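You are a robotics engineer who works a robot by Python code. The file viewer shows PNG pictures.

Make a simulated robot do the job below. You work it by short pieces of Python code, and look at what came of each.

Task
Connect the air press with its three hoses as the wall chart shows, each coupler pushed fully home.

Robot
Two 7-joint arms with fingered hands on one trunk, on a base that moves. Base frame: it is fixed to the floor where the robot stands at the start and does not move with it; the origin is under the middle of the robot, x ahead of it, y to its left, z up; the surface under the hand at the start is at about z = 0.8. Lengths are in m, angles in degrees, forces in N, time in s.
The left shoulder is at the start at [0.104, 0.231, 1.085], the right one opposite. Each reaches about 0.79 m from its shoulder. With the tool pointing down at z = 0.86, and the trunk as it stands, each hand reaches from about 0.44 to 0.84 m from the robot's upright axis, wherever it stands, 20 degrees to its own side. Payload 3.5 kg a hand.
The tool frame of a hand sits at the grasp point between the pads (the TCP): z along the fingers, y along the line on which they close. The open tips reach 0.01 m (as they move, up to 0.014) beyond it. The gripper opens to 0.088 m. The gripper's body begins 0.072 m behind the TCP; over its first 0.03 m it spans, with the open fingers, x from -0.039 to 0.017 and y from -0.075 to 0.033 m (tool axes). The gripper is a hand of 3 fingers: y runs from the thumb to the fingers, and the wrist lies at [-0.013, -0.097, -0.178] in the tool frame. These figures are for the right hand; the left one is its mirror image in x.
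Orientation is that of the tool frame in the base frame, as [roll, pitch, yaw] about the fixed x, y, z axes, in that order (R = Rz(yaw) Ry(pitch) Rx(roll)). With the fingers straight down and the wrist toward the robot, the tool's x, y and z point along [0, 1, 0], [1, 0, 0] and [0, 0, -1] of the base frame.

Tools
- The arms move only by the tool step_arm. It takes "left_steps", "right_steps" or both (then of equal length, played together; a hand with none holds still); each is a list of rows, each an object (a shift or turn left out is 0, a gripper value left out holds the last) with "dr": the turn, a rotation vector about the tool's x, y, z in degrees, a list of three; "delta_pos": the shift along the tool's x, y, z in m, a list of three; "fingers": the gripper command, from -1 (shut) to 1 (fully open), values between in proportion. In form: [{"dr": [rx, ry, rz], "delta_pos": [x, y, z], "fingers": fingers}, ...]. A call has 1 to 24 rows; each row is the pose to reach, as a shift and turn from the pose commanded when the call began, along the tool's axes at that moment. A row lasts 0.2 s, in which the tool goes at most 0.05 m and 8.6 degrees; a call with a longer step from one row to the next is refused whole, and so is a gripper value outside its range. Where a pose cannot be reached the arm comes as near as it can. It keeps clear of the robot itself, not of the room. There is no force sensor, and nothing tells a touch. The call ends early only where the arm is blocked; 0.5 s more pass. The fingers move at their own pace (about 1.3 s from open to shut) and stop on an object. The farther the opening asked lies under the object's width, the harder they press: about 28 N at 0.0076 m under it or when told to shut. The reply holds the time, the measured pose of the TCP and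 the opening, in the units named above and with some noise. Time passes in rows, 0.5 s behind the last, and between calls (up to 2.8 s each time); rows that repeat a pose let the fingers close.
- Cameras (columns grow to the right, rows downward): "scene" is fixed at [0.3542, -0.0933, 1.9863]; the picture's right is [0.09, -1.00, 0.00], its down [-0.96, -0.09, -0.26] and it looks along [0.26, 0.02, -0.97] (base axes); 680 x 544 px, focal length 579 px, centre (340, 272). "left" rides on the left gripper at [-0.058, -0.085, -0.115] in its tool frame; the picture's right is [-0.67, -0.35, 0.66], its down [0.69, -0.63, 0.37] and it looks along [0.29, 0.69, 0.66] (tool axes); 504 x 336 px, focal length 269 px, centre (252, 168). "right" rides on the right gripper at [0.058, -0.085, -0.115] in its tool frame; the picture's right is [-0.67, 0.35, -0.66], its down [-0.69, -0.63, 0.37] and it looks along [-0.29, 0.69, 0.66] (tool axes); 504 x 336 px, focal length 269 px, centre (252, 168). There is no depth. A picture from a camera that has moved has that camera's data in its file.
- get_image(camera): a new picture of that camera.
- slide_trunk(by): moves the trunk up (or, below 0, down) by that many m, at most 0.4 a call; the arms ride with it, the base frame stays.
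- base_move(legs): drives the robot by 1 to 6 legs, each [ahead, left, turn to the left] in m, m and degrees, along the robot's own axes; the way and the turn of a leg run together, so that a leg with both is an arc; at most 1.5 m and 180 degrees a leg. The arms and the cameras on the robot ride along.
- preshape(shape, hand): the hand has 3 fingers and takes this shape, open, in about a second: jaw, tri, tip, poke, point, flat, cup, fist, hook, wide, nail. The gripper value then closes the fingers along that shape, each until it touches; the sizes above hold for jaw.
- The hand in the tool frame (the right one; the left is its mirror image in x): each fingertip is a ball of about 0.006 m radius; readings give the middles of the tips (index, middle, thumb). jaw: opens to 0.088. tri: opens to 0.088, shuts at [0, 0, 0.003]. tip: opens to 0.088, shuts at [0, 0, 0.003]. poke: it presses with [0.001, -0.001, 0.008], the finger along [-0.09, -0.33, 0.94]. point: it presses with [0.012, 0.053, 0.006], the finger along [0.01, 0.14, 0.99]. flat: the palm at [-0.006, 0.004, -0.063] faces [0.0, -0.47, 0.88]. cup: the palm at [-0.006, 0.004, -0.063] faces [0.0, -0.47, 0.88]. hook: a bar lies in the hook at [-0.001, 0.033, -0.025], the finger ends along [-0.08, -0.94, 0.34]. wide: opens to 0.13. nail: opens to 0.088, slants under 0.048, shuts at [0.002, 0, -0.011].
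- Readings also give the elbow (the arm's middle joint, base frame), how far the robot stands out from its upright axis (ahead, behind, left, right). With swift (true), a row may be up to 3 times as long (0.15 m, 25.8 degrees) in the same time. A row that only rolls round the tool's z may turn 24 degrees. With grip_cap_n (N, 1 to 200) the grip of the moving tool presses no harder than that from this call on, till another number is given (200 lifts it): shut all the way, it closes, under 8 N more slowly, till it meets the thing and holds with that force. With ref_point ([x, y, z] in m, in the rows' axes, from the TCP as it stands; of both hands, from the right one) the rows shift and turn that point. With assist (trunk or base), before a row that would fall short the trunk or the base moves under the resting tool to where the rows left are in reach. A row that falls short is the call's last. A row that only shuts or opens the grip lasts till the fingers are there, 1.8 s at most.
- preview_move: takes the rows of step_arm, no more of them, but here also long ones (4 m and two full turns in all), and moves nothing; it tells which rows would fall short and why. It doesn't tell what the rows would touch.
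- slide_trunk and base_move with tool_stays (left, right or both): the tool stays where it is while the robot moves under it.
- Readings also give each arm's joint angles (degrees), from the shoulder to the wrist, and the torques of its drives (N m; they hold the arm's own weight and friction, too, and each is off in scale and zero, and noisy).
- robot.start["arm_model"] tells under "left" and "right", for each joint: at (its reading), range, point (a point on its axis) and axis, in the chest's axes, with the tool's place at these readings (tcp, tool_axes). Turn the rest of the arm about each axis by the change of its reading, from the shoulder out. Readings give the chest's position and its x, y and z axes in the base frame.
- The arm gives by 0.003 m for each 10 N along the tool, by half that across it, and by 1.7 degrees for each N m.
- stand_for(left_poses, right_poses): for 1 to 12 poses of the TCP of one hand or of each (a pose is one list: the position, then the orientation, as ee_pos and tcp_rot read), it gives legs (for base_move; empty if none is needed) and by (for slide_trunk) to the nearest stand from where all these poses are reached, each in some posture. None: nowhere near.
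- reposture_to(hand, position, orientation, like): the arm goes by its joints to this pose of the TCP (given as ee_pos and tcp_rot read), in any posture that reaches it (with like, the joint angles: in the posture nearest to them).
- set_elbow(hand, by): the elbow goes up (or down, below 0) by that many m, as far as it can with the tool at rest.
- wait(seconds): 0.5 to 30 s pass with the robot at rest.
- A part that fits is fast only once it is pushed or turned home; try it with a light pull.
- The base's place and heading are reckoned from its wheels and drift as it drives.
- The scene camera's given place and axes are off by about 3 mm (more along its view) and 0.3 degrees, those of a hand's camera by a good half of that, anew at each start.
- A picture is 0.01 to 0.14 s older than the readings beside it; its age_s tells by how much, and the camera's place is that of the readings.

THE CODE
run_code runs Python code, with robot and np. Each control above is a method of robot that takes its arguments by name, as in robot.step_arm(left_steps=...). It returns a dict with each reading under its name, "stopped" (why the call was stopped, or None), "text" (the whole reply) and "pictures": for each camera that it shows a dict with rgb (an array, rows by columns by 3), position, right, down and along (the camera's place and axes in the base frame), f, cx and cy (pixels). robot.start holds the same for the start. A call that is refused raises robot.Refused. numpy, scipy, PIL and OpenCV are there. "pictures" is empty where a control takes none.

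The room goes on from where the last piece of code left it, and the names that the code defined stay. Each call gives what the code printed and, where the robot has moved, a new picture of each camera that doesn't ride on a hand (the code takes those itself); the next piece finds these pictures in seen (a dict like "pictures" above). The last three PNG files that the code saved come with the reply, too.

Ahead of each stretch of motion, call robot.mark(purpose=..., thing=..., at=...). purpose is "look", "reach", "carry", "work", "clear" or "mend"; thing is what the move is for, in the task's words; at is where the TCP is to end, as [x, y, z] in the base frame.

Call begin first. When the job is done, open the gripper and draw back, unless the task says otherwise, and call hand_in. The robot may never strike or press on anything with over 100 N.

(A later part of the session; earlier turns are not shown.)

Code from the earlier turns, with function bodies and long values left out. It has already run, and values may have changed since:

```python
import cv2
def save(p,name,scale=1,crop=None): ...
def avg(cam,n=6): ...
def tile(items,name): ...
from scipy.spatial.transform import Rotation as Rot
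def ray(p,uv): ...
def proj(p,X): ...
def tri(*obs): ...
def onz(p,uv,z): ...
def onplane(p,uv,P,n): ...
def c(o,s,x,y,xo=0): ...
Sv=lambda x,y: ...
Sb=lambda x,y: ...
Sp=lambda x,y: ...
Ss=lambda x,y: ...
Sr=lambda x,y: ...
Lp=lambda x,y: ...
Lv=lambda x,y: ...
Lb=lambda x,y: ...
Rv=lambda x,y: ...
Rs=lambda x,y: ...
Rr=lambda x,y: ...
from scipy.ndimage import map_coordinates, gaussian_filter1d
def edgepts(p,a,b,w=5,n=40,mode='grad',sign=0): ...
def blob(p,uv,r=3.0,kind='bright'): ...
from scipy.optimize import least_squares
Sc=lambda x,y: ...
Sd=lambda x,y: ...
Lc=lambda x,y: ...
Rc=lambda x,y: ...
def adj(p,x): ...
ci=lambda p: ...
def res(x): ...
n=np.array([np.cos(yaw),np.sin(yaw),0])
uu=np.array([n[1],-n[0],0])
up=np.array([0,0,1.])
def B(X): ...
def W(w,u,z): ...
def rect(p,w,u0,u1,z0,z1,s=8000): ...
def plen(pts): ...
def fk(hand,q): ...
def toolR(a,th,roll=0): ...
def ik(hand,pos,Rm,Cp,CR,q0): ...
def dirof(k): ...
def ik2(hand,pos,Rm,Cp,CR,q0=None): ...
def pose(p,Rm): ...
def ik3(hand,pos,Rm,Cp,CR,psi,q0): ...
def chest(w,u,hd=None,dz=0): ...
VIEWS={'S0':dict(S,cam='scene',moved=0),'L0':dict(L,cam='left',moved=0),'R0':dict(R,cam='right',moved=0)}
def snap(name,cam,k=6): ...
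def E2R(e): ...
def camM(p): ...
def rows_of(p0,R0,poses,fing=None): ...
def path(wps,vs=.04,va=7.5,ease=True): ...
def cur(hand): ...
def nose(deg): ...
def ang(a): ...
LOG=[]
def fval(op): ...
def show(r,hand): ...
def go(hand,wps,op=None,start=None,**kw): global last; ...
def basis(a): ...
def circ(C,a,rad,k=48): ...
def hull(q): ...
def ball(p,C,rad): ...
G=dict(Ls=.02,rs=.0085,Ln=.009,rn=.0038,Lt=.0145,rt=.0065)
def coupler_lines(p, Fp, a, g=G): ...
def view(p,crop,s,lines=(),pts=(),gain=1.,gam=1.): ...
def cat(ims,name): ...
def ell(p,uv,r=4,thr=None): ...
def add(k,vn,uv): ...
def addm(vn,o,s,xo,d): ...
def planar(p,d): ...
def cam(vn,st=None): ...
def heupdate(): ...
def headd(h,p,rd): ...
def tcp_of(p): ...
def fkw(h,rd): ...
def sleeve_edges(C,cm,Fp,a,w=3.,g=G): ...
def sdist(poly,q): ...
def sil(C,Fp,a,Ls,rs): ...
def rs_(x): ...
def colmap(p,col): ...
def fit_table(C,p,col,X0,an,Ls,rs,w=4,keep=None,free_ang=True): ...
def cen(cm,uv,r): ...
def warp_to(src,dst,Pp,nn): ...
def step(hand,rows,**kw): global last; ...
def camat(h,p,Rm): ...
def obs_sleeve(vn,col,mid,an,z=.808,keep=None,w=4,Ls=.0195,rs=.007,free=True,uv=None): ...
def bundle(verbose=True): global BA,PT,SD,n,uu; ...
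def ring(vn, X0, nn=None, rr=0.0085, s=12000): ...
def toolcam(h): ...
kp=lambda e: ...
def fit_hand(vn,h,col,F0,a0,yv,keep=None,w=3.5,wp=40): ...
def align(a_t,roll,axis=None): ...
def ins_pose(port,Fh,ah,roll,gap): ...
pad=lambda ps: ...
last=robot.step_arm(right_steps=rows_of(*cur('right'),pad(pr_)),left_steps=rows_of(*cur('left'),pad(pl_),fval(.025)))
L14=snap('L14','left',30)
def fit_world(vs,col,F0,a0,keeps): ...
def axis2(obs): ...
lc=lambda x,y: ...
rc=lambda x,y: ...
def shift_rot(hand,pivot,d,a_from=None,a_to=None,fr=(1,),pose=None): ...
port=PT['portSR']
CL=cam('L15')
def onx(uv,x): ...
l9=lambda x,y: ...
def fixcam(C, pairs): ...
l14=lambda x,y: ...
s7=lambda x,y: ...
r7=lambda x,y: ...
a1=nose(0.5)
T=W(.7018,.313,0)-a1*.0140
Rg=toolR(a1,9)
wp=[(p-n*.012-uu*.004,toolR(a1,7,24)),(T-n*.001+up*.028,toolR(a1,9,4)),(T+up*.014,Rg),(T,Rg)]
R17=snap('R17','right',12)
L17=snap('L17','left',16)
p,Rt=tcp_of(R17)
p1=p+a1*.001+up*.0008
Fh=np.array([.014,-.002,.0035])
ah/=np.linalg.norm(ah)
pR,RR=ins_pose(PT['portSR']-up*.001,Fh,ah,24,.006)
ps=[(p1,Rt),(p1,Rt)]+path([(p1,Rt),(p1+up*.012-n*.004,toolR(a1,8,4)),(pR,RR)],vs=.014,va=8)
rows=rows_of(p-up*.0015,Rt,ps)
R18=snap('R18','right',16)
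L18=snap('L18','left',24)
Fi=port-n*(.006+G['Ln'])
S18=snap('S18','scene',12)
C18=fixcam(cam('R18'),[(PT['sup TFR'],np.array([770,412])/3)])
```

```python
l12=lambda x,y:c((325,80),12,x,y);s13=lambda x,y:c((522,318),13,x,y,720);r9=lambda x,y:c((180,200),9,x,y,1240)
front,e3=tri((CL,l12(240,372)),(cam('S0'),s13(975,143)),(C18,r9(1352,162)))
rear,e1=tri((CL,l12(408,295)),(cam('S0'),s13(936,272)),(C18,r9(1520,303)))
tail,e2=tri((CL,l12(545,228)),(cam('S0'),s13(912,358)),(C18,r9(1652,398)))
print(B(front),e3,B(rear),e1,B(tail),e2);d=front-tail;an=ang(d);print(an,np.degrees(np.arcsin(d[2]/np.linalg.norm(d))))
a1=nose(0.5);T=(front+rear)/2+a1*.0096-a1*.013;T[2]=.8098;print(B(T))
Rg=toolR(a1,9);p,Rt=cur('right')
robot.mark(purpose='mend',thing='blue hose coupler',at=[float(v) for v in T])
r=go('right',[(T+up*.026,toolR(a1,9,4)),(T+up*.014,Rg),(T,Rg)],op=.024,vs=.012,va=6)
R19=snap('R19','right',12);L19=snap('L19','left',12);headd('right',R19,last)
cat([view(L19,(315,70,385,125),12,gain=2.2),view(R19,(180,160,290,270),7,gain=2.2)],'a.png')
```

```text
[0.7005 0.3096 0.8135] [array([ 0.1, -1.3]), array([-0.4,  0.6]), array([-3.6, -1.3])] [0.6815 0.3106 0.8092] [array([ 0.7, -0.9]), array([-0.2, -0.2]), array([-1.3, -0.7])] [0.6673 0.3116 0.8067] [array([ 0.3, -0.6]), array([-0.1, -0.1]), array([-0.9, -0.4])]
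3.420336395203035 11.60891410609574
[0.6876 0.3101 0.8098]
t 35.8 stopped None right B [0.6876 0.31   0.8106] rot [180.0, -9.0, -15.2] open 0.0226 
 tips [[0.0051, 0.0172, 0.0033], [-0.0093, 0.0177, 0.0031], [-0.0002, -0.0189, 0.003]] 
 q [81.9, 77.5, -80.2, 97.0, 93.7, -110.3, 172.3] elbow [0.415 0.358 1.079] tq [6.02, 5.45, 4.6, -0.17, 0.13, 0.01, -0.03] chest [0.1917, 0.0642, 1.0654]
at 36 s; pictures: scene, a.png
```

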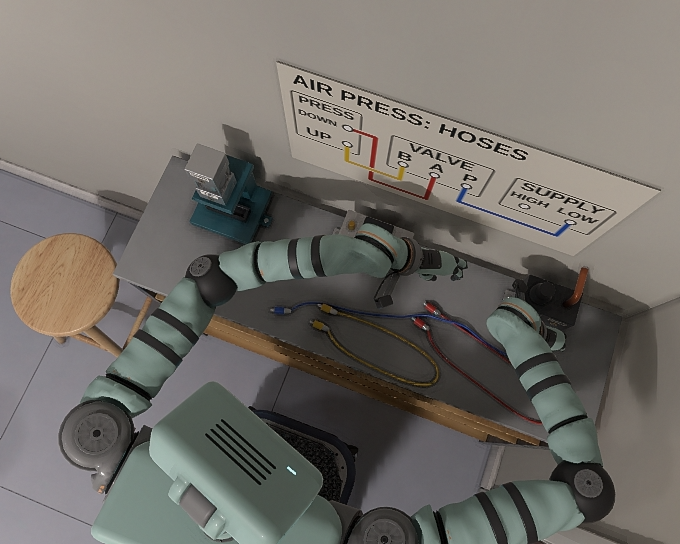

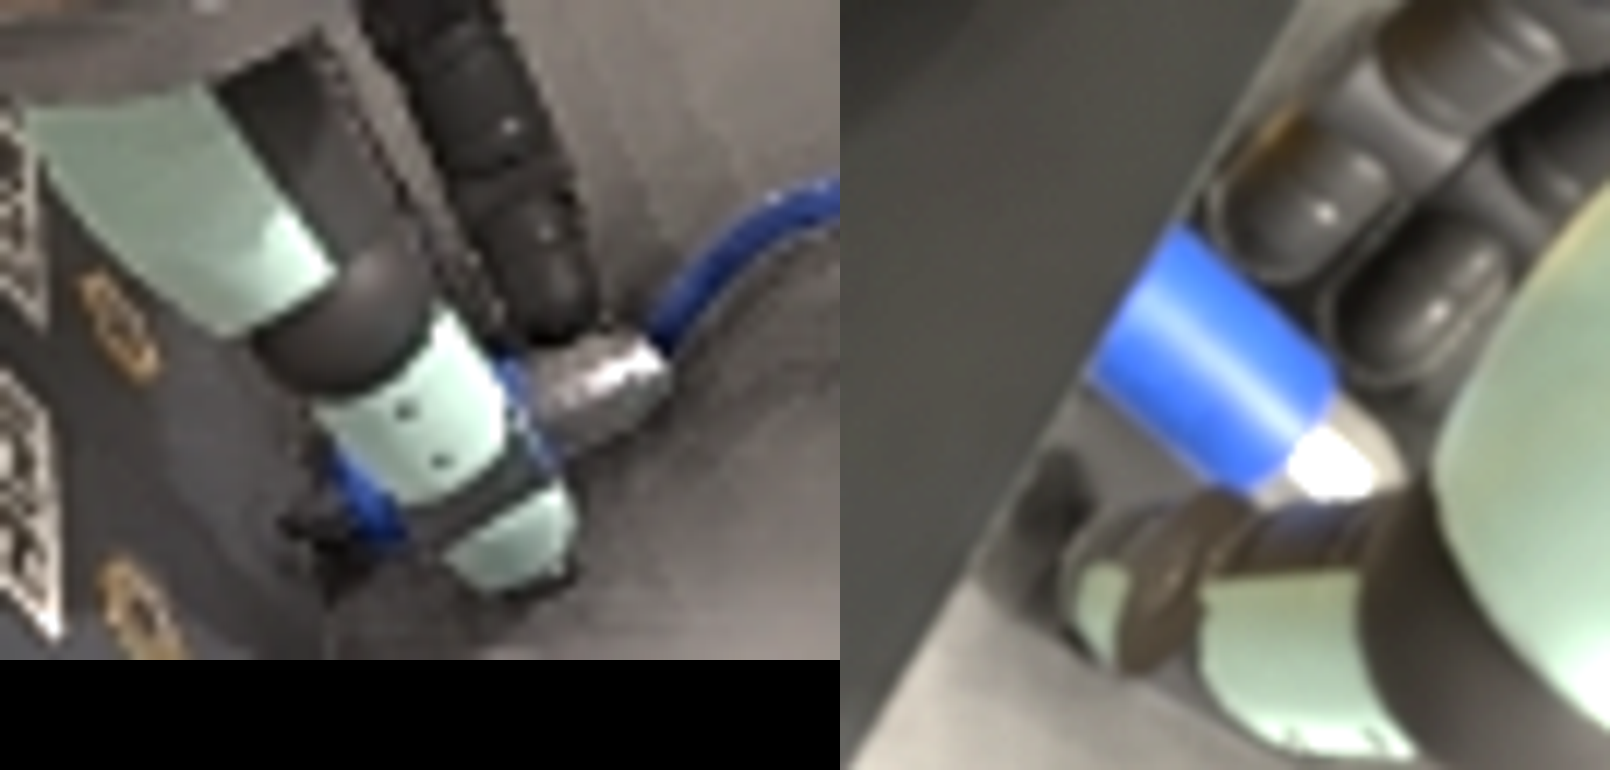

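```python
p,Rt=tcp_of(R19)
rw=rows_of(p,Rt,[(p+a1*.0015,Rt)])[0]
r=step('right',[dict(rw,fingers=-1),dict(rw)],grip_cap_n=10)
R20=snap('R20','right',12);L20=snap('L20','left',12)
cat([view(L20,(315,70,385,125),12,gain=2.2),view(R20,(180,160,290,270),7,gain=2.2)],'a.png')
```

```text
t 36.7 stopped None right B [0.6892 0.3099 0.8112] rot [179.8, -9.0, -15.2] open 0.0077 
 tips [[0.0048, 0.0109, 0.0039], [-0.0086, 0.0108, 0.0045], [0.0006, -0.0125, 0.0035]] 
 q [82.1, 77.1, -80.2, 96.5, 93.9, -110.7, 172.3] elbow [0.415 0.355 1.077] tq [5.85, 4.41, 4.38, 0.37, 0.34, 0.48, -0.04] chest [0.1915, 0.0642, 1.0654]
at 37 s; pictures: scene, a.png
```

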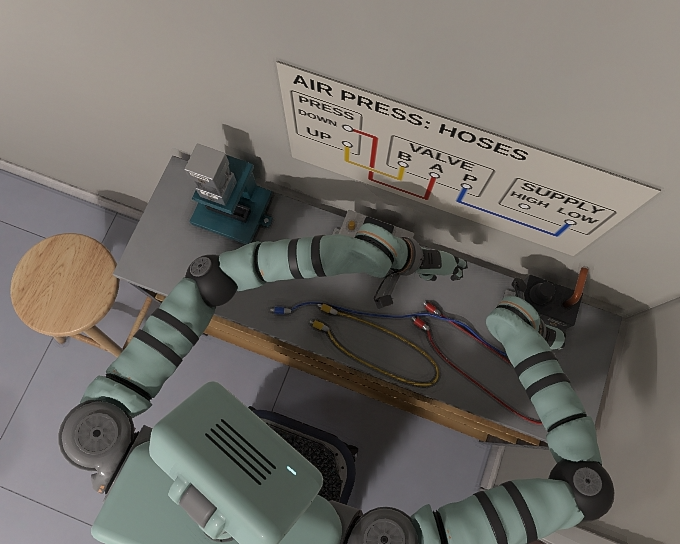

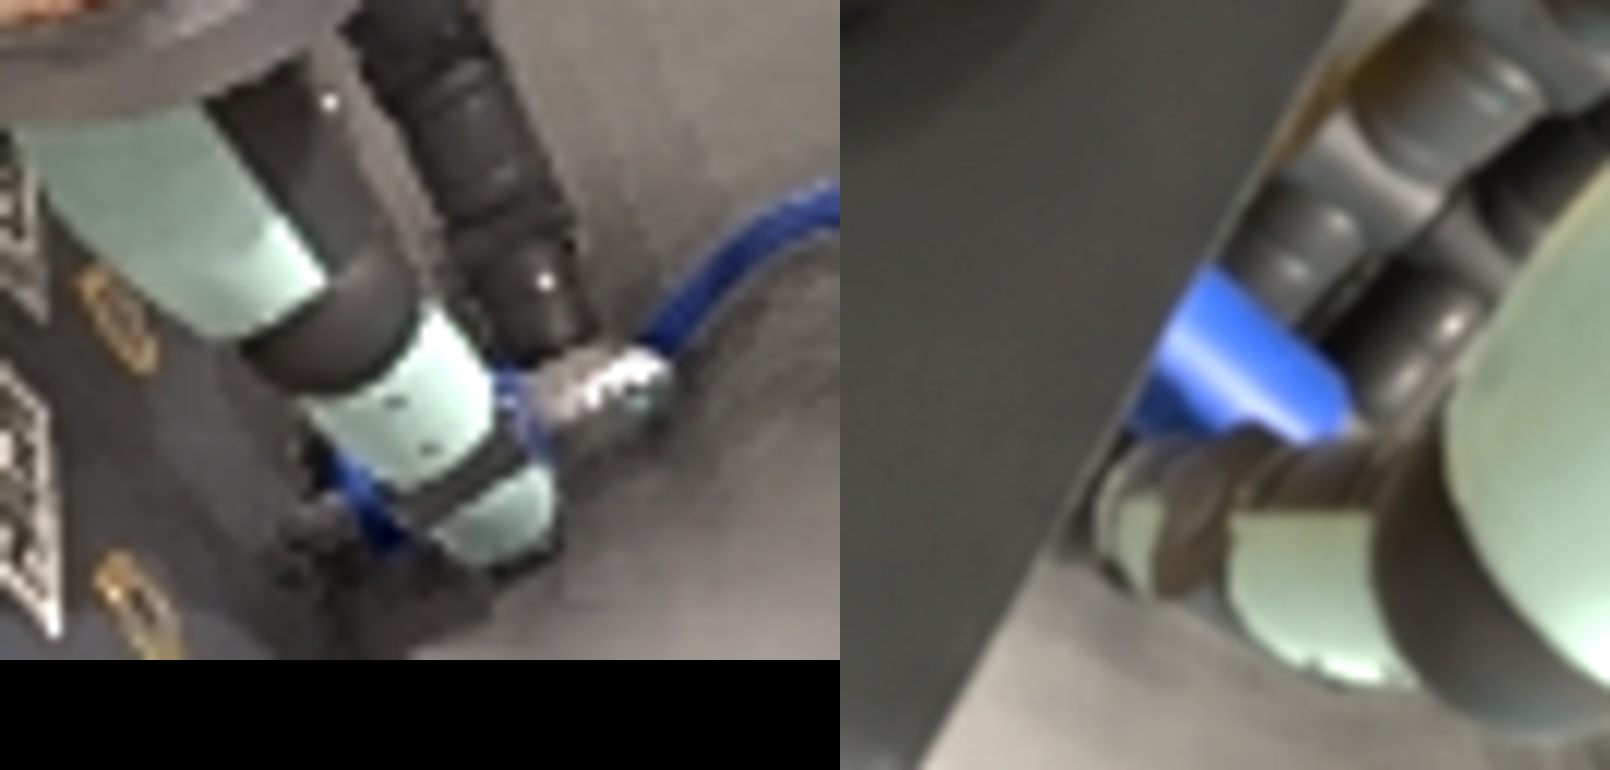

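```python
p,Rt=tcp_of(R20)
Fh=np.array([.013,-.002,.003]);ah=np.array([1,0,.02]);ah/=np.linalg.norm(ah)
pR,RR=ins_pose(PT['portSR']-up*.0005,Fh,ah,24,.006)
ps=path([(p,Rt),(p+up*.012-n*.004,toolR(a1,8,4)),(pR,RR)],vs=.016,va=8.3)
rows=rows_of(p-up*.0012,Rt,ps);print(len(rows))
robot.mark(purpose='carry',thing='blue hose coupler to SUPPLY LOW',at=[float(v) for v in pR])
r=step('right',rows)
R21=snap('R21','right',16);L21=snap('L21','left',24);headd('right',R21,last)
Fi=port-n*(.006+G['Ln'])
cat([view(L21,(315,60,375,110),14,coupler_lines(CL,Fi,n),[proj(CL,port)],gain=2.2),view(R21,(186,180,256,232),10,coupler_lines(cam('R21'),Fi,n),[proj(cam('R21'),port)],gain=2.2)],'a.png')
view(R21,(170,110,290,250),7,pts=[proj(cam('R21'),PT[k]) for k in('sup TFR','sup TBR','sup TFL')],gain=1.6).save('b.png')
```

```text
5
t 38.4 stopped None right B [0.6882 0.3269 0.8441] rot [-155.9, -1.1, -16.0] open 0.0088 
 tips [[0.0048, 0.0109, 0.0039], [-0.0084, 0.011, 0.0026], [-0.0002, -0.01, 0.0014]] 
 q [80.5, 83.1, -71.4, 83.0, 115.6, -101.3, 142.7] elbow [0.387 0.375 1.091] tq [6.37, 8.44, 5.42, -0.46, -0.1, -0.04, 0.04] chest [0.1919, 0.0635, 1.0657]
at 38 s; pictures: scene, a.png, b.png
```

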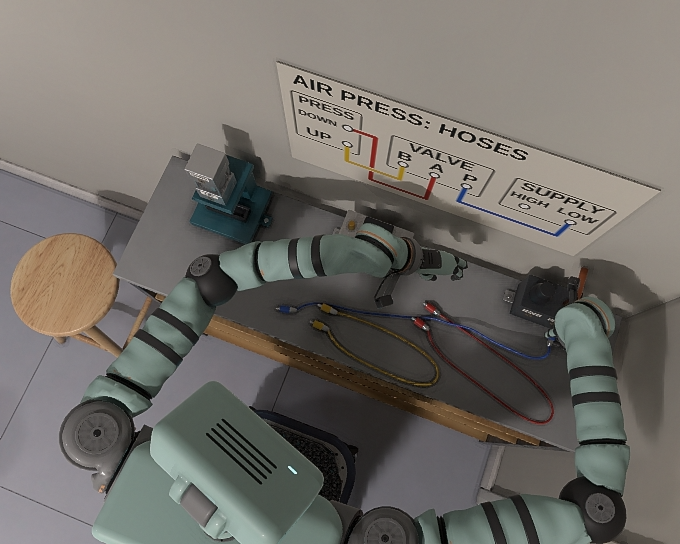

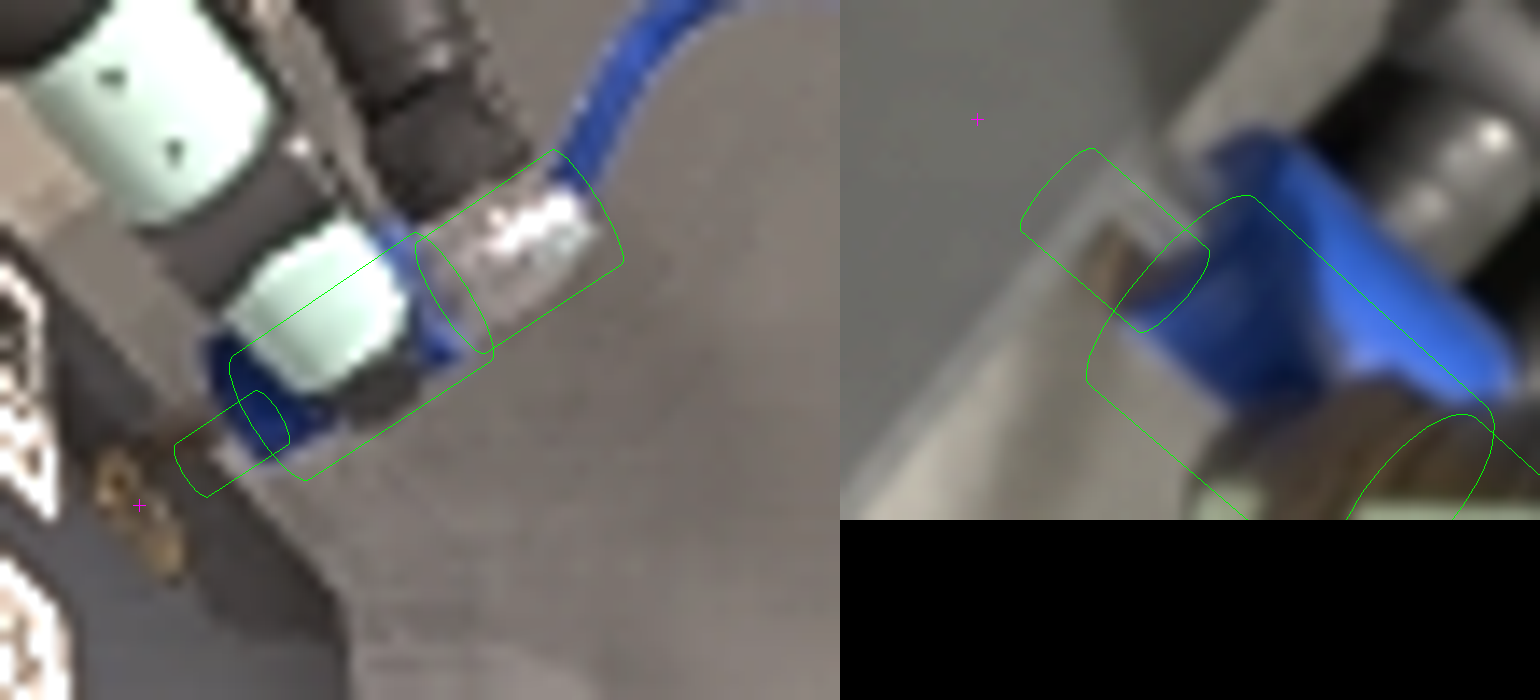

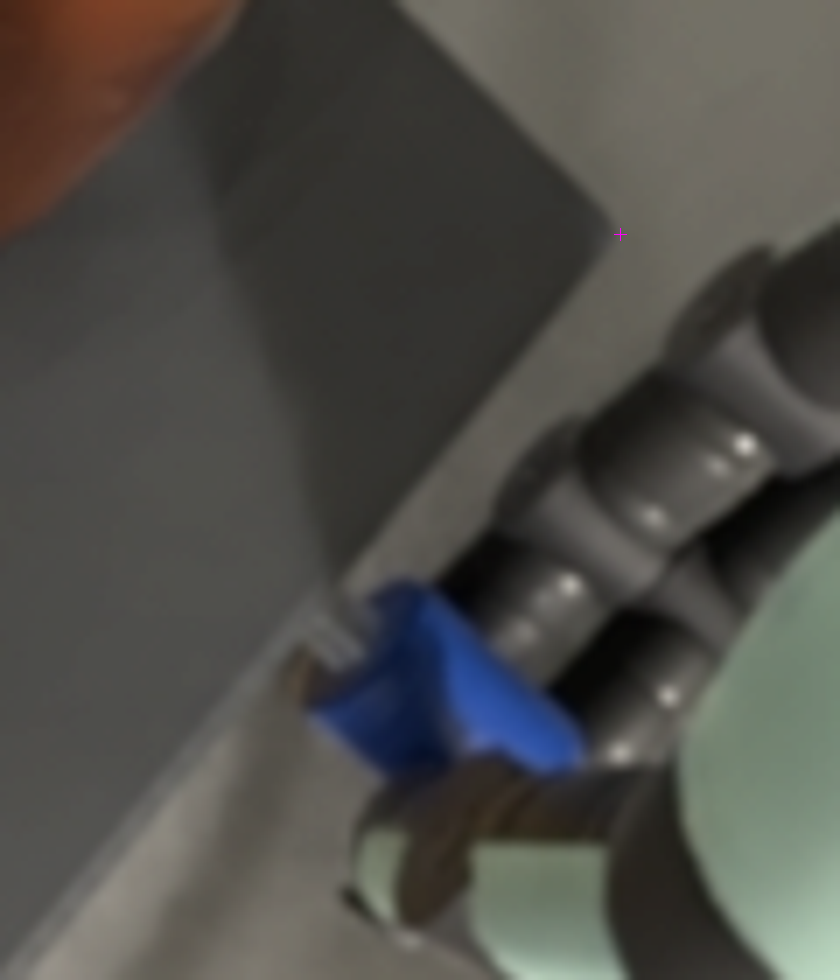

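```python
C21=fixcam(cam('R21'),[(PT['sup TFR'],c((170,110),7,617,233))])
lc=lambda x,y:c((315,60),14,x,y);rc=lambda x,y:c((186,180),10,x,y,840)
def line_fit(C,p,col,F0,a0,keep):
    # image line of the sleeve's axis from its outline
    x=np.zeros(3);o=C['position'];rdir=(F0-o)/np.linalg.norm(F0-o);e1=np.cross(rdir,a0);e1/=np.linalg.norm(e1)
    un=lambda x:(F0+a0*x[0]/1e3+e1*x[1]/1e3,(a0+e1*x[2])/np.linalg.norm(a0+e1*x[2]))
    for it in range(3):
        e=sleeve_edges(C,colmap(p,col),*un(x),w=3.5 if it==0 else 2.5);e=e[e[:,4]>.2*np.percentile(e[:,4],80)]
        if keep is not None:e=e[keep(e)]
        x=least_squares(lambda x:sdist(sil(C,*un(x),G['Ls'],G['rs']),e[:,:2]),x+1e-3,loss='cauchy',f_scale=.3,x_scale=[1,1,.05]).x
    Fp,a=un(x);return Fp,a,e
F0,_=tri((CL,lc(236,405)),(C21,rc(1180,228)));print(B(F0))
Fr,ar,e=line_fit(C21,R21,'b',F0,n,lambda e:(e[:,1]<217)|(e[:,0]<225))
aw,at=axis2([(CL,lc(236,405),lc(423,284)),(C21,proj(C21,Fr),proj(C21,Fr-ar*.019))])
Fw=at(Fr@n);tip=Fw+aw*G['Ln'];print('a',B(aw),'F',B(Fw),'tip',B(tip),'port',B(port))
p,Rt=tcp_of(R21);print('in tool',Rt.T@(Fw-p),Rt.T@aw)
cat([view(L21,(315,60,375,110),14,coupler_lines(CL,Fw,aw),[proj(CL,port)],gain=2.2),view(R21,(186,180,256,232),10,coupler_lines(C21,Fw,aw),e[:,:2],gain=2.2)],'a.png')
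```

```text
cam fix mm [0.2 0.1 0. ] [-0.    0.01  0.  ] res [0. 0.]
[0.7001 0.3249 0.8433]
a [0.9994 0.0338 0.0026] F [0.6995 0.3261 0.8425] tip [0.7083 0.3264 0.8425] port [0.7125 0.3224 0.8413]
in tool [ 0.0134 -0.0006  0.0015] [0.9995 0.0302 0.0066]
at 38 s; pictures: a.png
```

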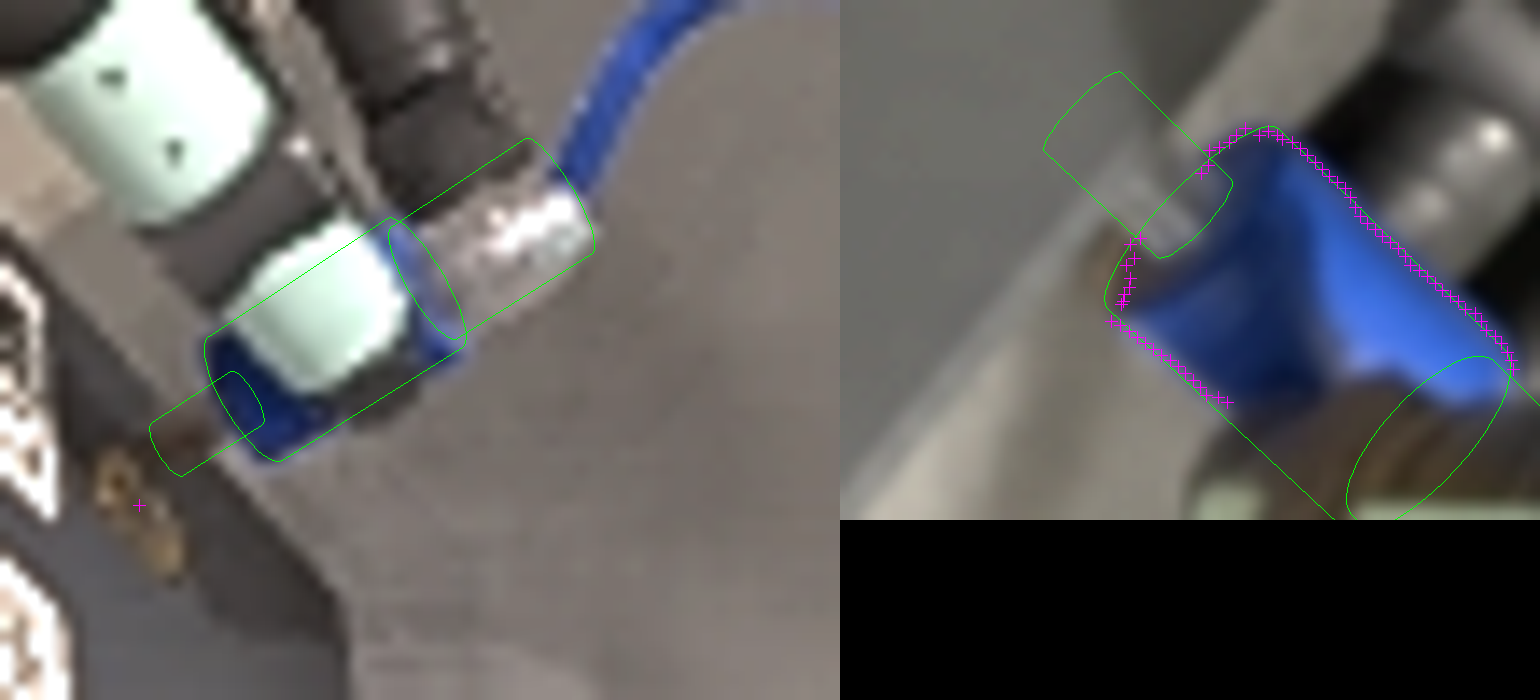

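```python
d=port-n*.0015-tip;print(B(d))
r=step('right',shift_rot('right',tip,d,aw,n,fr=[(1,1)],pose=tcp_of(R21)))
R22=snap('R22','right',16);L22=snap('L22','left',24)
Fi=port-n*(.0015+G['Ln'])
cat([view(L22,(315,60,375,110),14,coupler_lines(CL,Fi,n),[proj(CL,port)],gain=2.2),view(R22,(186,180,256,232),10,coupler_lines(cam('R22'),Fi,n),[proj(cam('R22'),port)],gain=2.2)],'a.png')
view(R22,(170,110,290,250),7,pts=[proj(cam('R22'),PT[k]) for k in('sup TFR','sup TBR','sup TFL')],gain=1.6).save('b.png')
```

```text
[ 0.0027 -0.004  -0.0012]
t 39.0 stopped None right B [0.692  0.3237 0.8428] rot [-155.8, -1.0, -14.2] open 0.0088 
 tips [[0.0048, 0.0109, 0.0039], [-0.0084, 0.011, 0.0026], [-0.0002, -0.01, 0.0014]] 
 q [80.6, 82.3, -71.1, 82.4, 115.3, -101.2, 141.1] elbow [0.393 0.375 1.088] tq [6.89, 8.51, 5.37, -0.35, -0.08, -0.08, 0.02] chest [0.1921, 0.0635, 1.0657]
at 39 s; pictures: scene, a.png, b.png
```

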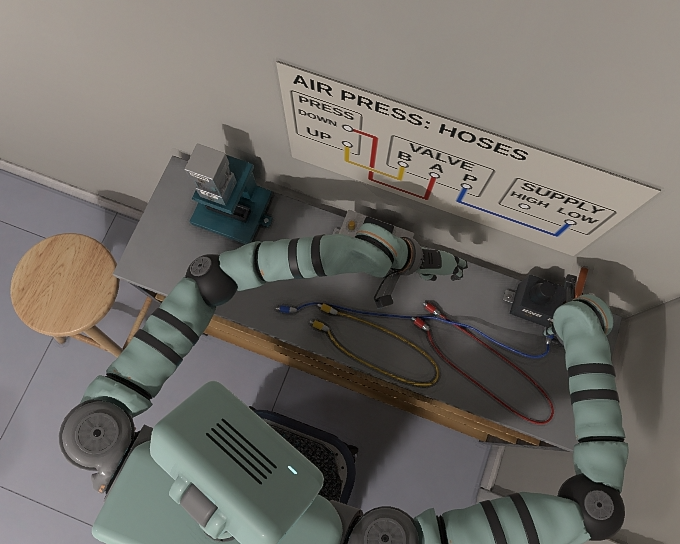

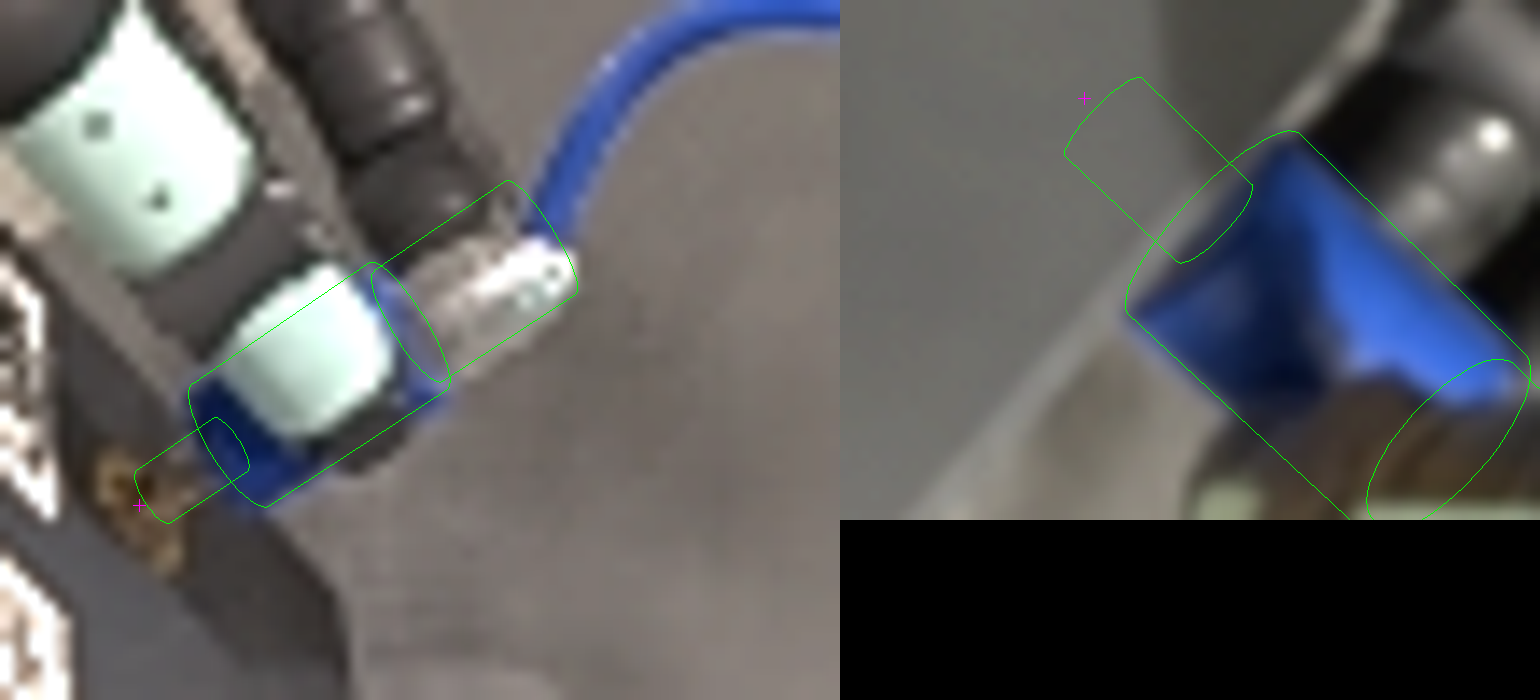

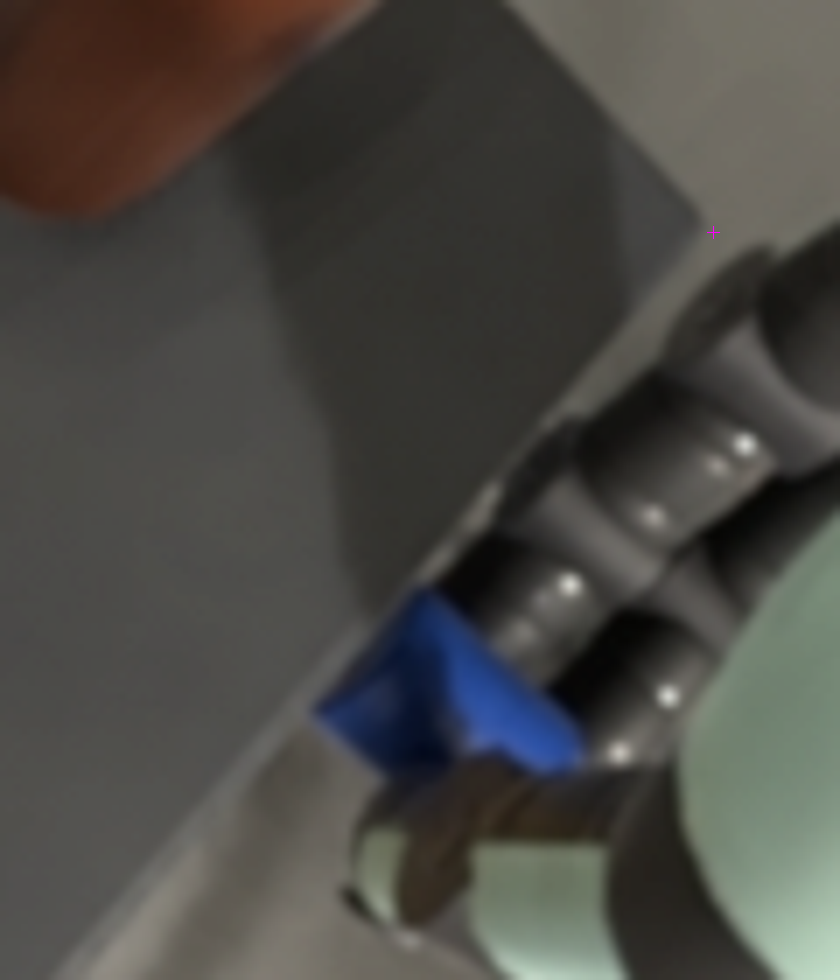

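```python
robot.mark(purpose='work',thing='blue hose coupler into SUPPLY LOW',at=[float(v) for v in cur('right')[0]+n*.010])
def look_ins(tag,gapF,prev=None):
    Rr_=snap('R'+tag,'right',12);Ll=snap('L'+tag,'left',24);Fi=port-n*gapF
    cat([view(Ll,(315,60,375,110),14,coupler_lines(CL,Fi,n),[proj(CL,port)],gain=2.2),view(Rr_,(196,180,276,240),9,gain=2.2)],'a.png')
r=step('right',shift_rot('right',tip,n*.004+up*.0003+uu*.0002))
look_ins('23',.0063)
```

```text
t 39.7 stopped None right B [0.6946 0.325  0.8441] rot [-155.9, -0.9, -14.3] open 0.0088 
 tips [[0.0048, 0.0109, 0.0039], [-0.0084, 0.011, 0.0026], [-0.0002, -0.01, 0.0014]] 
 q [80.8, 81.6, -71.1, 81.2, 115.3, -101.5, 140.7] elbow [0.395 0.366 1.089] tq [8.26, 6.85, 6.38, -0.98, -0.13, 0.53, 0.07] chest [0.191, 0.0634, 1.0643]
at 40 s; pictures: scene, a.png
```

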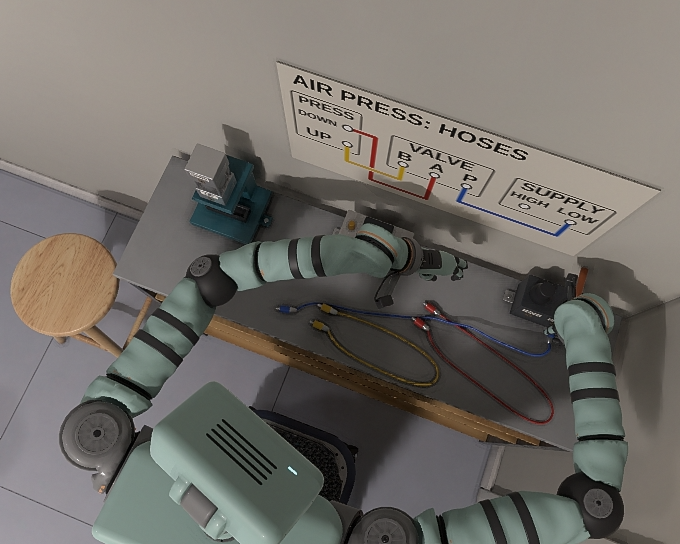

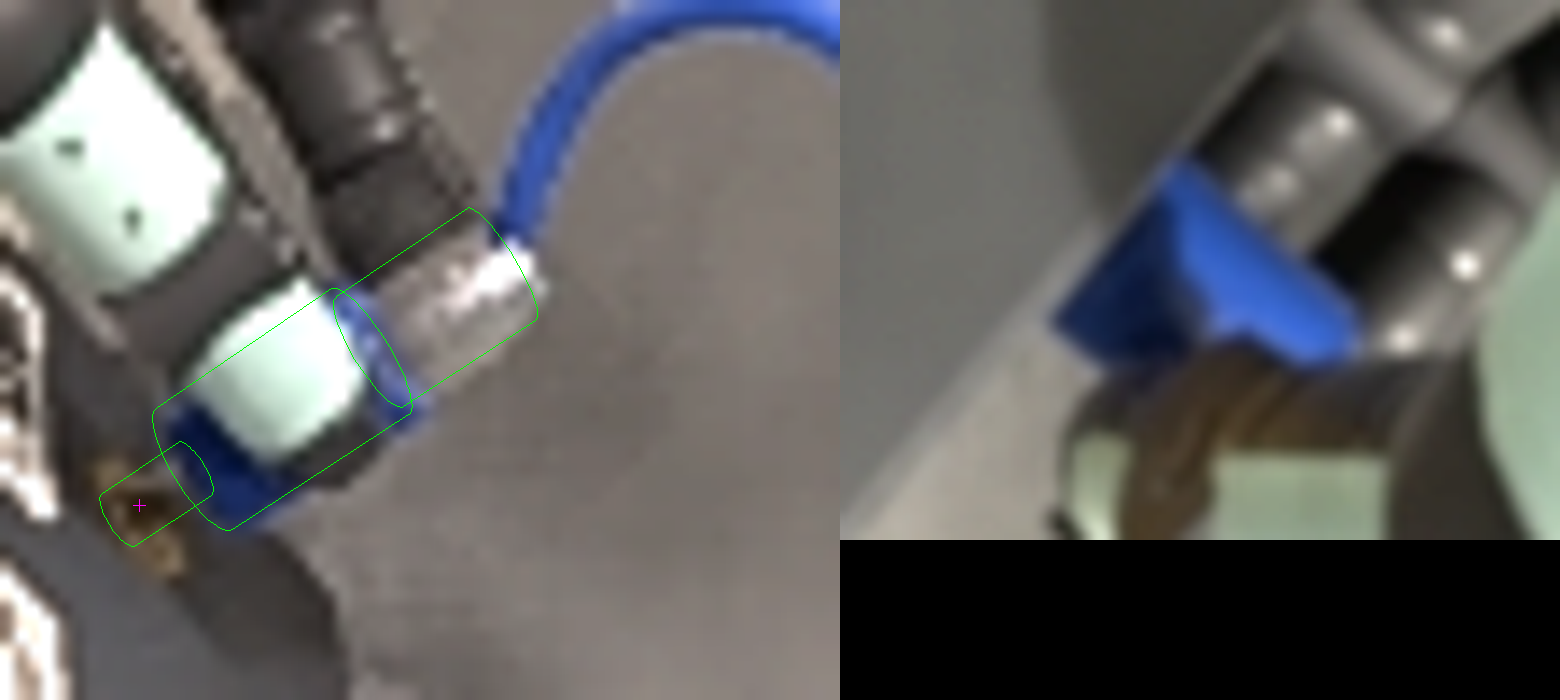

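```python
def jac(h,rd,at_=None):
    q=np.array(rd[h+'_joint angles'],float);C=np.array(rd['chest axes']).T;a0,R0_,_=fk(h,q);J=np.zeros((6,7))
    for i in range(7):
        dq=q.copy();dq[i]+=.01;a,R1_,_=fk(h,dq);J[:3,i]=C@(a-a0)/np.radians(.01);J[3:,i]=C@Rot.from_matrix(R1_@R0_.T).as_rotvec()/np.radians(.01)
    return J
def force(h,rd,ref):
    J=jac(h,rd)[:3];dt=np.array(rd[h+'_joint torques'])-np.mean([r_[h+'_joint torques'] for r_ in ref],0)
    sg=np.array([.45,.45,.3,.35,.08,.08,.05]);F_=np.linalg.lstsq(J.T/sg[:,None],dt/sg,rcond=None)[0];return B(F_).round(1)
REF=[LOG[-3],LOG[-2]];print(force('right',LOG[-1],REF),force('right',LOG[-2],REF))
print('table press check',force('right',LOG[-4],REF))
L23=VIEWS['L23'];L23=snap('L23','left',60)
cat([view(VIEWS[v],(318,82,342,106),24,gain=3.5,pts=[proj(CL,port)]) for v in('L14','L22','L23')],'a.png')
R23=VIEWS['R23'];view(R23,(0,0,504,336),3,pts=[proj(cam('R23'),PT[k]) for k in('sup TFR','sup TBR','sup TFL')],gain=1.6).save('b.png')
```

```text
[ 3.8 -1.2  0.2] [-0.2 -0.   0.3]
table press check [ 1.4 -2.1 -4.4]
at 40 s; pictures: a.png, b.png
```

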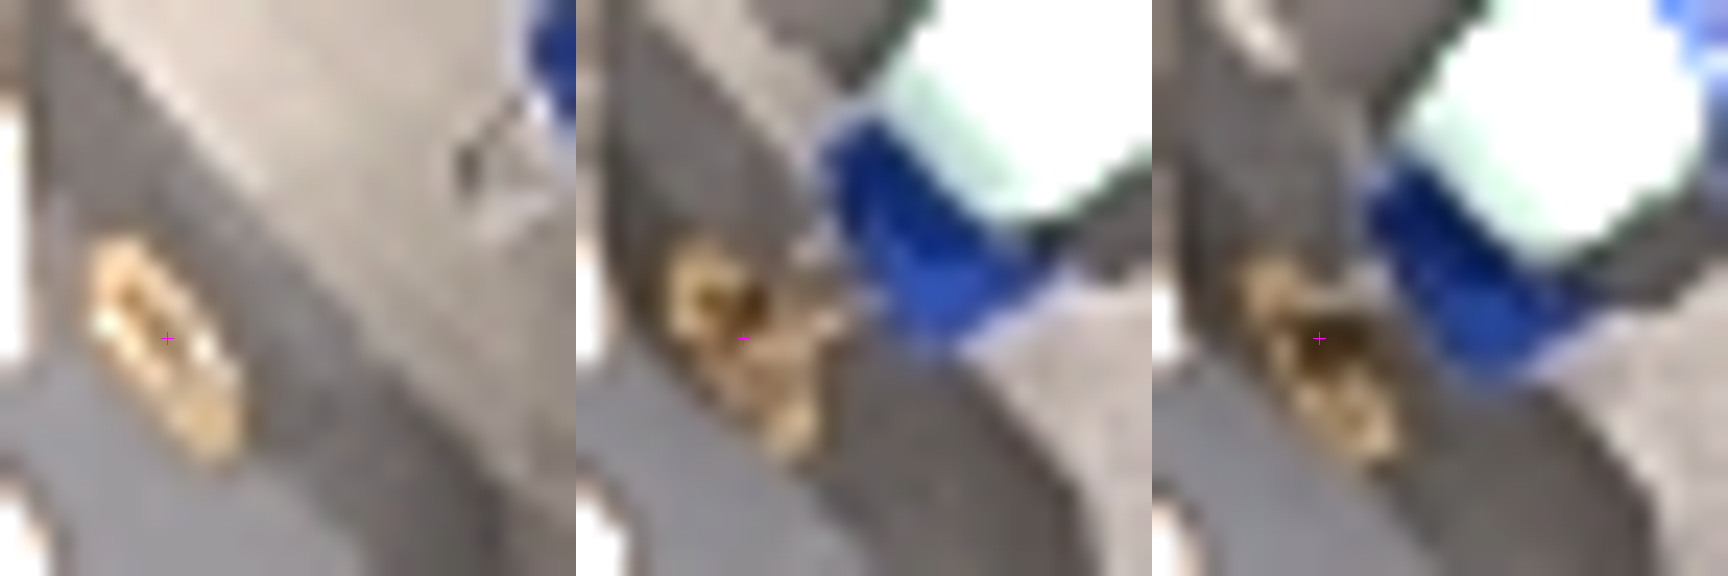

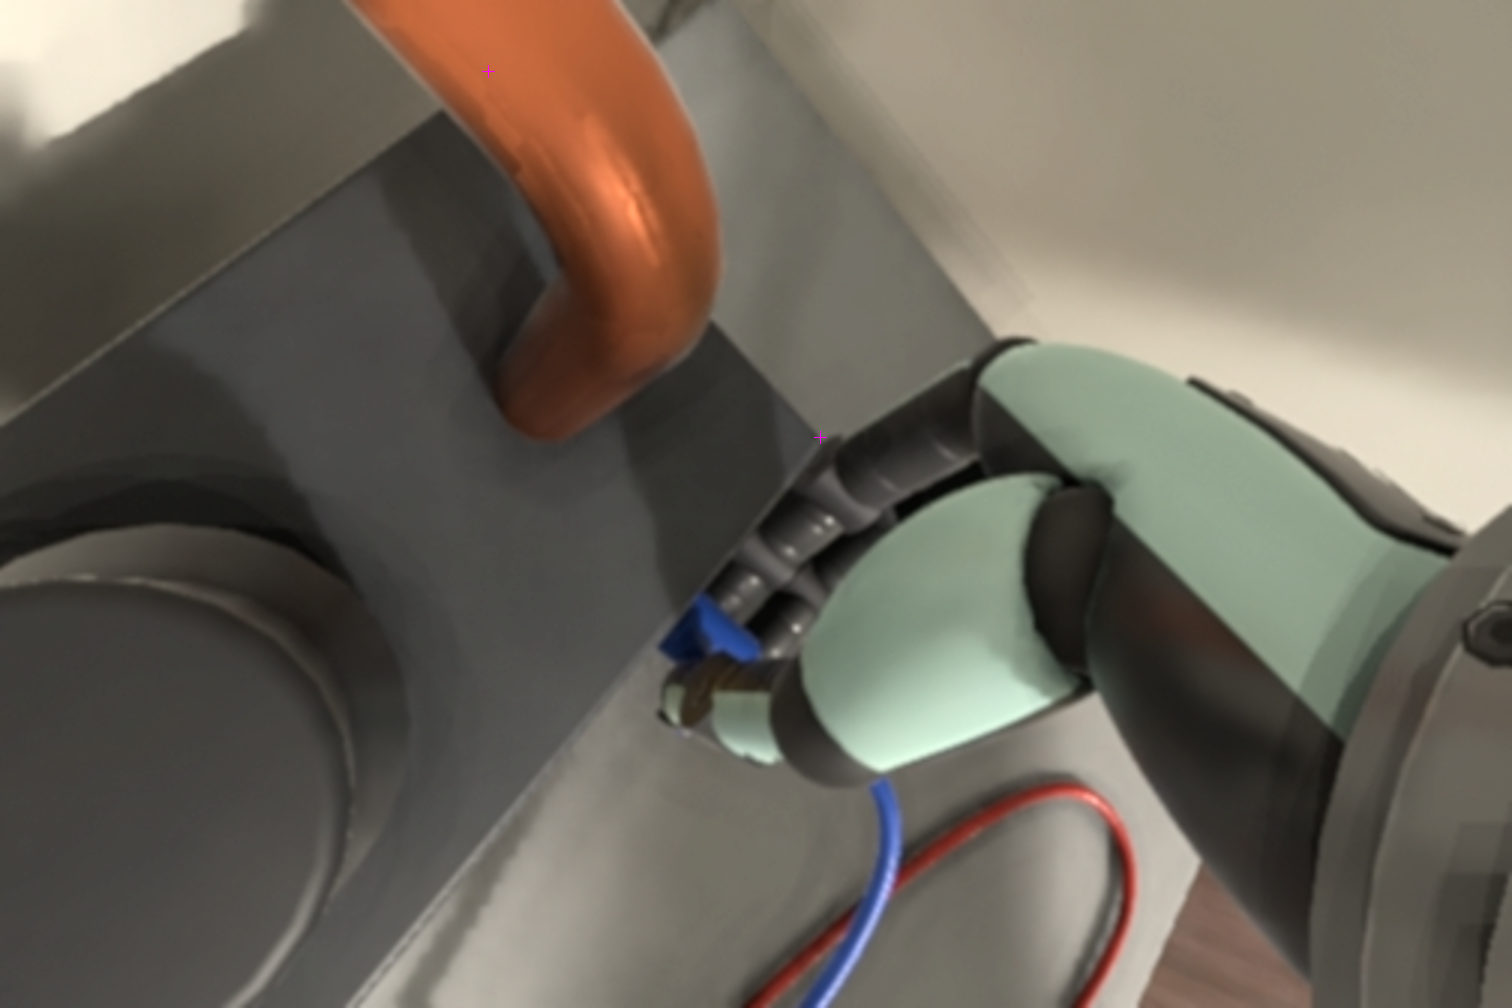

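```python
def edge_obs(C,p,A,Bp,m=25,w=5):
    a_,b_=proj(C,A),proj(C,Bp)
    import io,contextlib
    with contextlib.redirect_stdout(io.StringIO()): q=edgepts(p,a_,b_,w=w,n=m)
    return q
def linedist(C,A,Bp,q):
    a_,b_=proj(C,A),proj(C,Bp);t=(b_-a_)/np.linalg.norm(b_-a_);return (q-a_)@np.array([-t[1],t[0]])
TFR,TBR,TFL=PT['sup TFR'],PT['sup TBR'],PT['sup TFL']
for v in('R14','R15','R21','R22','R23'):
    C=cam(v);p=VIEWS[v]
    q1=edge_obs(C,p,TFR+n*.004,TFR+n*.018);d1=linedist(C,TFR,TFR+n*.03,q1)
    off=np.median(d1)*np.linalg.norm(TFR-C['position'])/269
    s=np.sign(linedist(C,TFR,TFR+n*.03,proj(C,TFR+uu*.001)[None])[0])
    C2=dict(C,position=C['position']-uu*off*s)
    pp,Rt=tcp_of(p);F0=pp+Rt@(np.array([.0134,-.0006,.0015]) if v>'R2' else np.array([.0136,-.0039,.0071]))
    ml=proj(C2,F0-n*.004)
    Fr,ar,e=line_fit(C2,p,'b',F0,n,lambda e:((e[:,1]<(215 if v>'R2' else 221))|(e[:,0]<225))&(np.abs((e[:,2:4]*(proj(C2,F0+n*.001)-proj(C2,F0))).sum(1))<.6))
    X=[onz(C2,proj(C2,Fr+ar*k),.8413) for k in(0,.0088)]
    print(v,'edge off mm',round(off*s*1e3,2),d1.std().round(2),'u front,tip',[round(x_@uu,4) for x_ in X],'tcp',B(pp))
```

```text
R14 edge off mm 0.39 0.08 u front,tip [np.float64(0.3228), np.float64(0.3235)] tcp [0.6727 0.3281 0.8423]
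R15 edge off mm -0.9 0.11 u front,tip [np.float64(0.3228), np.float64(0.3227)] tcp [0.6884 0.3281 0.8434]
R21 edge off mm 0.28 0.07 u front,tip [np.float64(0.3261), np.float64(0.3263)] tcp [0.6861 0.3272 0.8433]
R22 edge off mm 0.09 0.13 u front,tip [np.float64(0.3217), np.float64(0.3217)] tcp [0.6897 0.3234 0.8419]
R23 edge off mm -0.24 0.2 u front,tip [np.float64(0.3219), np.float64(0.3217)] tcp [0.6912 0.3237 0.8422]
at 40 s; pictures: none, as the robot has not moved
```

```python
r=step('right',shift_rot('right',tip,n*.005+uu*.0005,fr=[(1,.3),(1,1)]),grip_cap_n=16)
print('force',force('right',last,REF))
look_ins('24',.0063);print(B(tcp_of(VIEWS['R24'])[0]))
```

```text
t 40.4 stopped None right B [0.6971 0.3248 0.843 ] rot [-155.8, -0.9, -14.5] open 0.0083 
 tips [[0.0043, 0.0094, 0.0042], [-0.0084, 0.011, 0.0026], [-0.0018, -0.0102, 0.0023]] 
 q [81.0, 80.7, -71.2, 79.7, 115.3, -101.8, 140.2] elbow [0.397 0.366 1.087] tq [9.56, 5.59, 7.42, -1.05, -0.27, 1.63, 0.23] chest [0.1888, 0.0631, 1.0632]
force [10.7 -2.5 -1.5]
[0.6948 0.3262 0.8421]
at 41 s; pictures: scene, a.png
```

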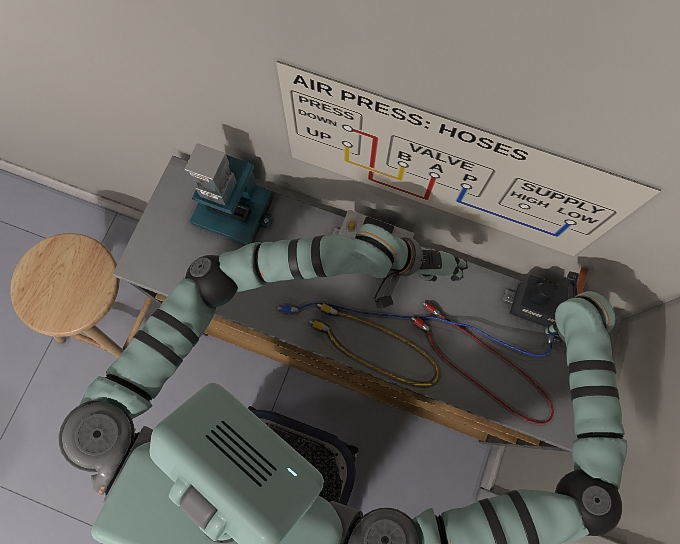

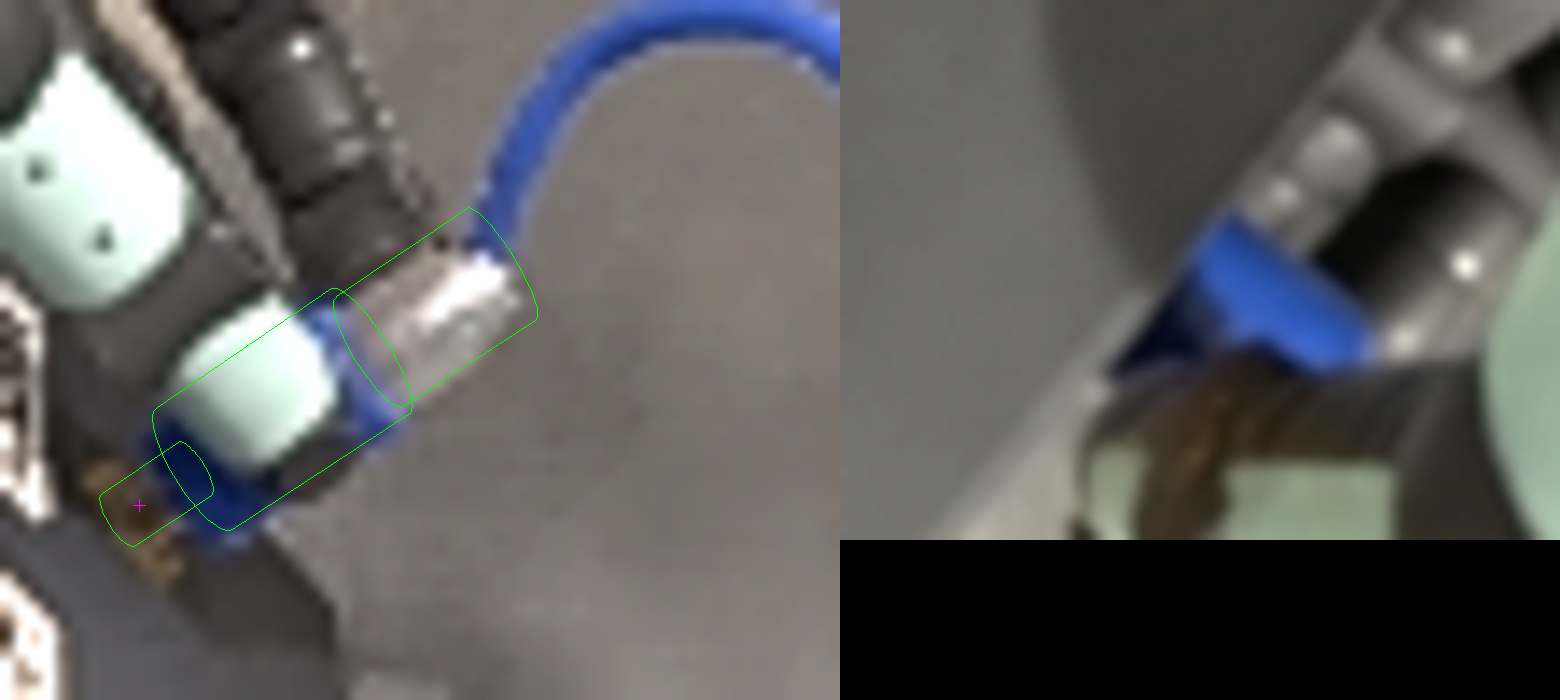

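```python
def reg(pa,pb,box):
    x0,y0,x1,y1=box;a=pa['rgb'].astype(float).mean(2);b=pb['rgb'].astype(float).mean(2)
    yy,xx=np.mgrid[y0:y1,x0:x1];A=cv2.GaussianBlur(a,(0,0),.8)[y0:y1,x0:x1];Bb=cv2.GaussianBlur(b,(0,0),.8)
    f=lambda t:(map_coordinates(Bb,[yy+t[1],xx+t[0]],order=3,mode='nearest')*t[2]+t[3]-A).ravel()
    return least_squares(f,[0.1,0.1,1,0],loss='soft_l1',f_scale=3).x[:2]
def Lfix(v):
    t=reg(L14,VIEWS[v],(308,96,324,126));C=dict(CL);C['cx']=CL['cx']+t[0];C['cy']=CL['cy']+t[1];return C,t
ims=[]
for v,g_ in(('L22',.0103),('L23',.0078),('L24',.005)):
    C,t=Lfix(v);print(v,t);ims.append(view(VIEWS[v],(316,68,360,108),13,coupler_lines(C,port-n*g_,n),[proj(C,port)],gain=3))
cat(ims,'a.png')
view(VIEWS['L24'],(280,20,380,130),9,gain=2.2).save('b.png')
```

```text
L22 [0.0807 0.1147]
L23 [-0.0832  0.6997]
L24 [-0.2779  1.1309]
at 41 s; pictures: a.png, b.png
```

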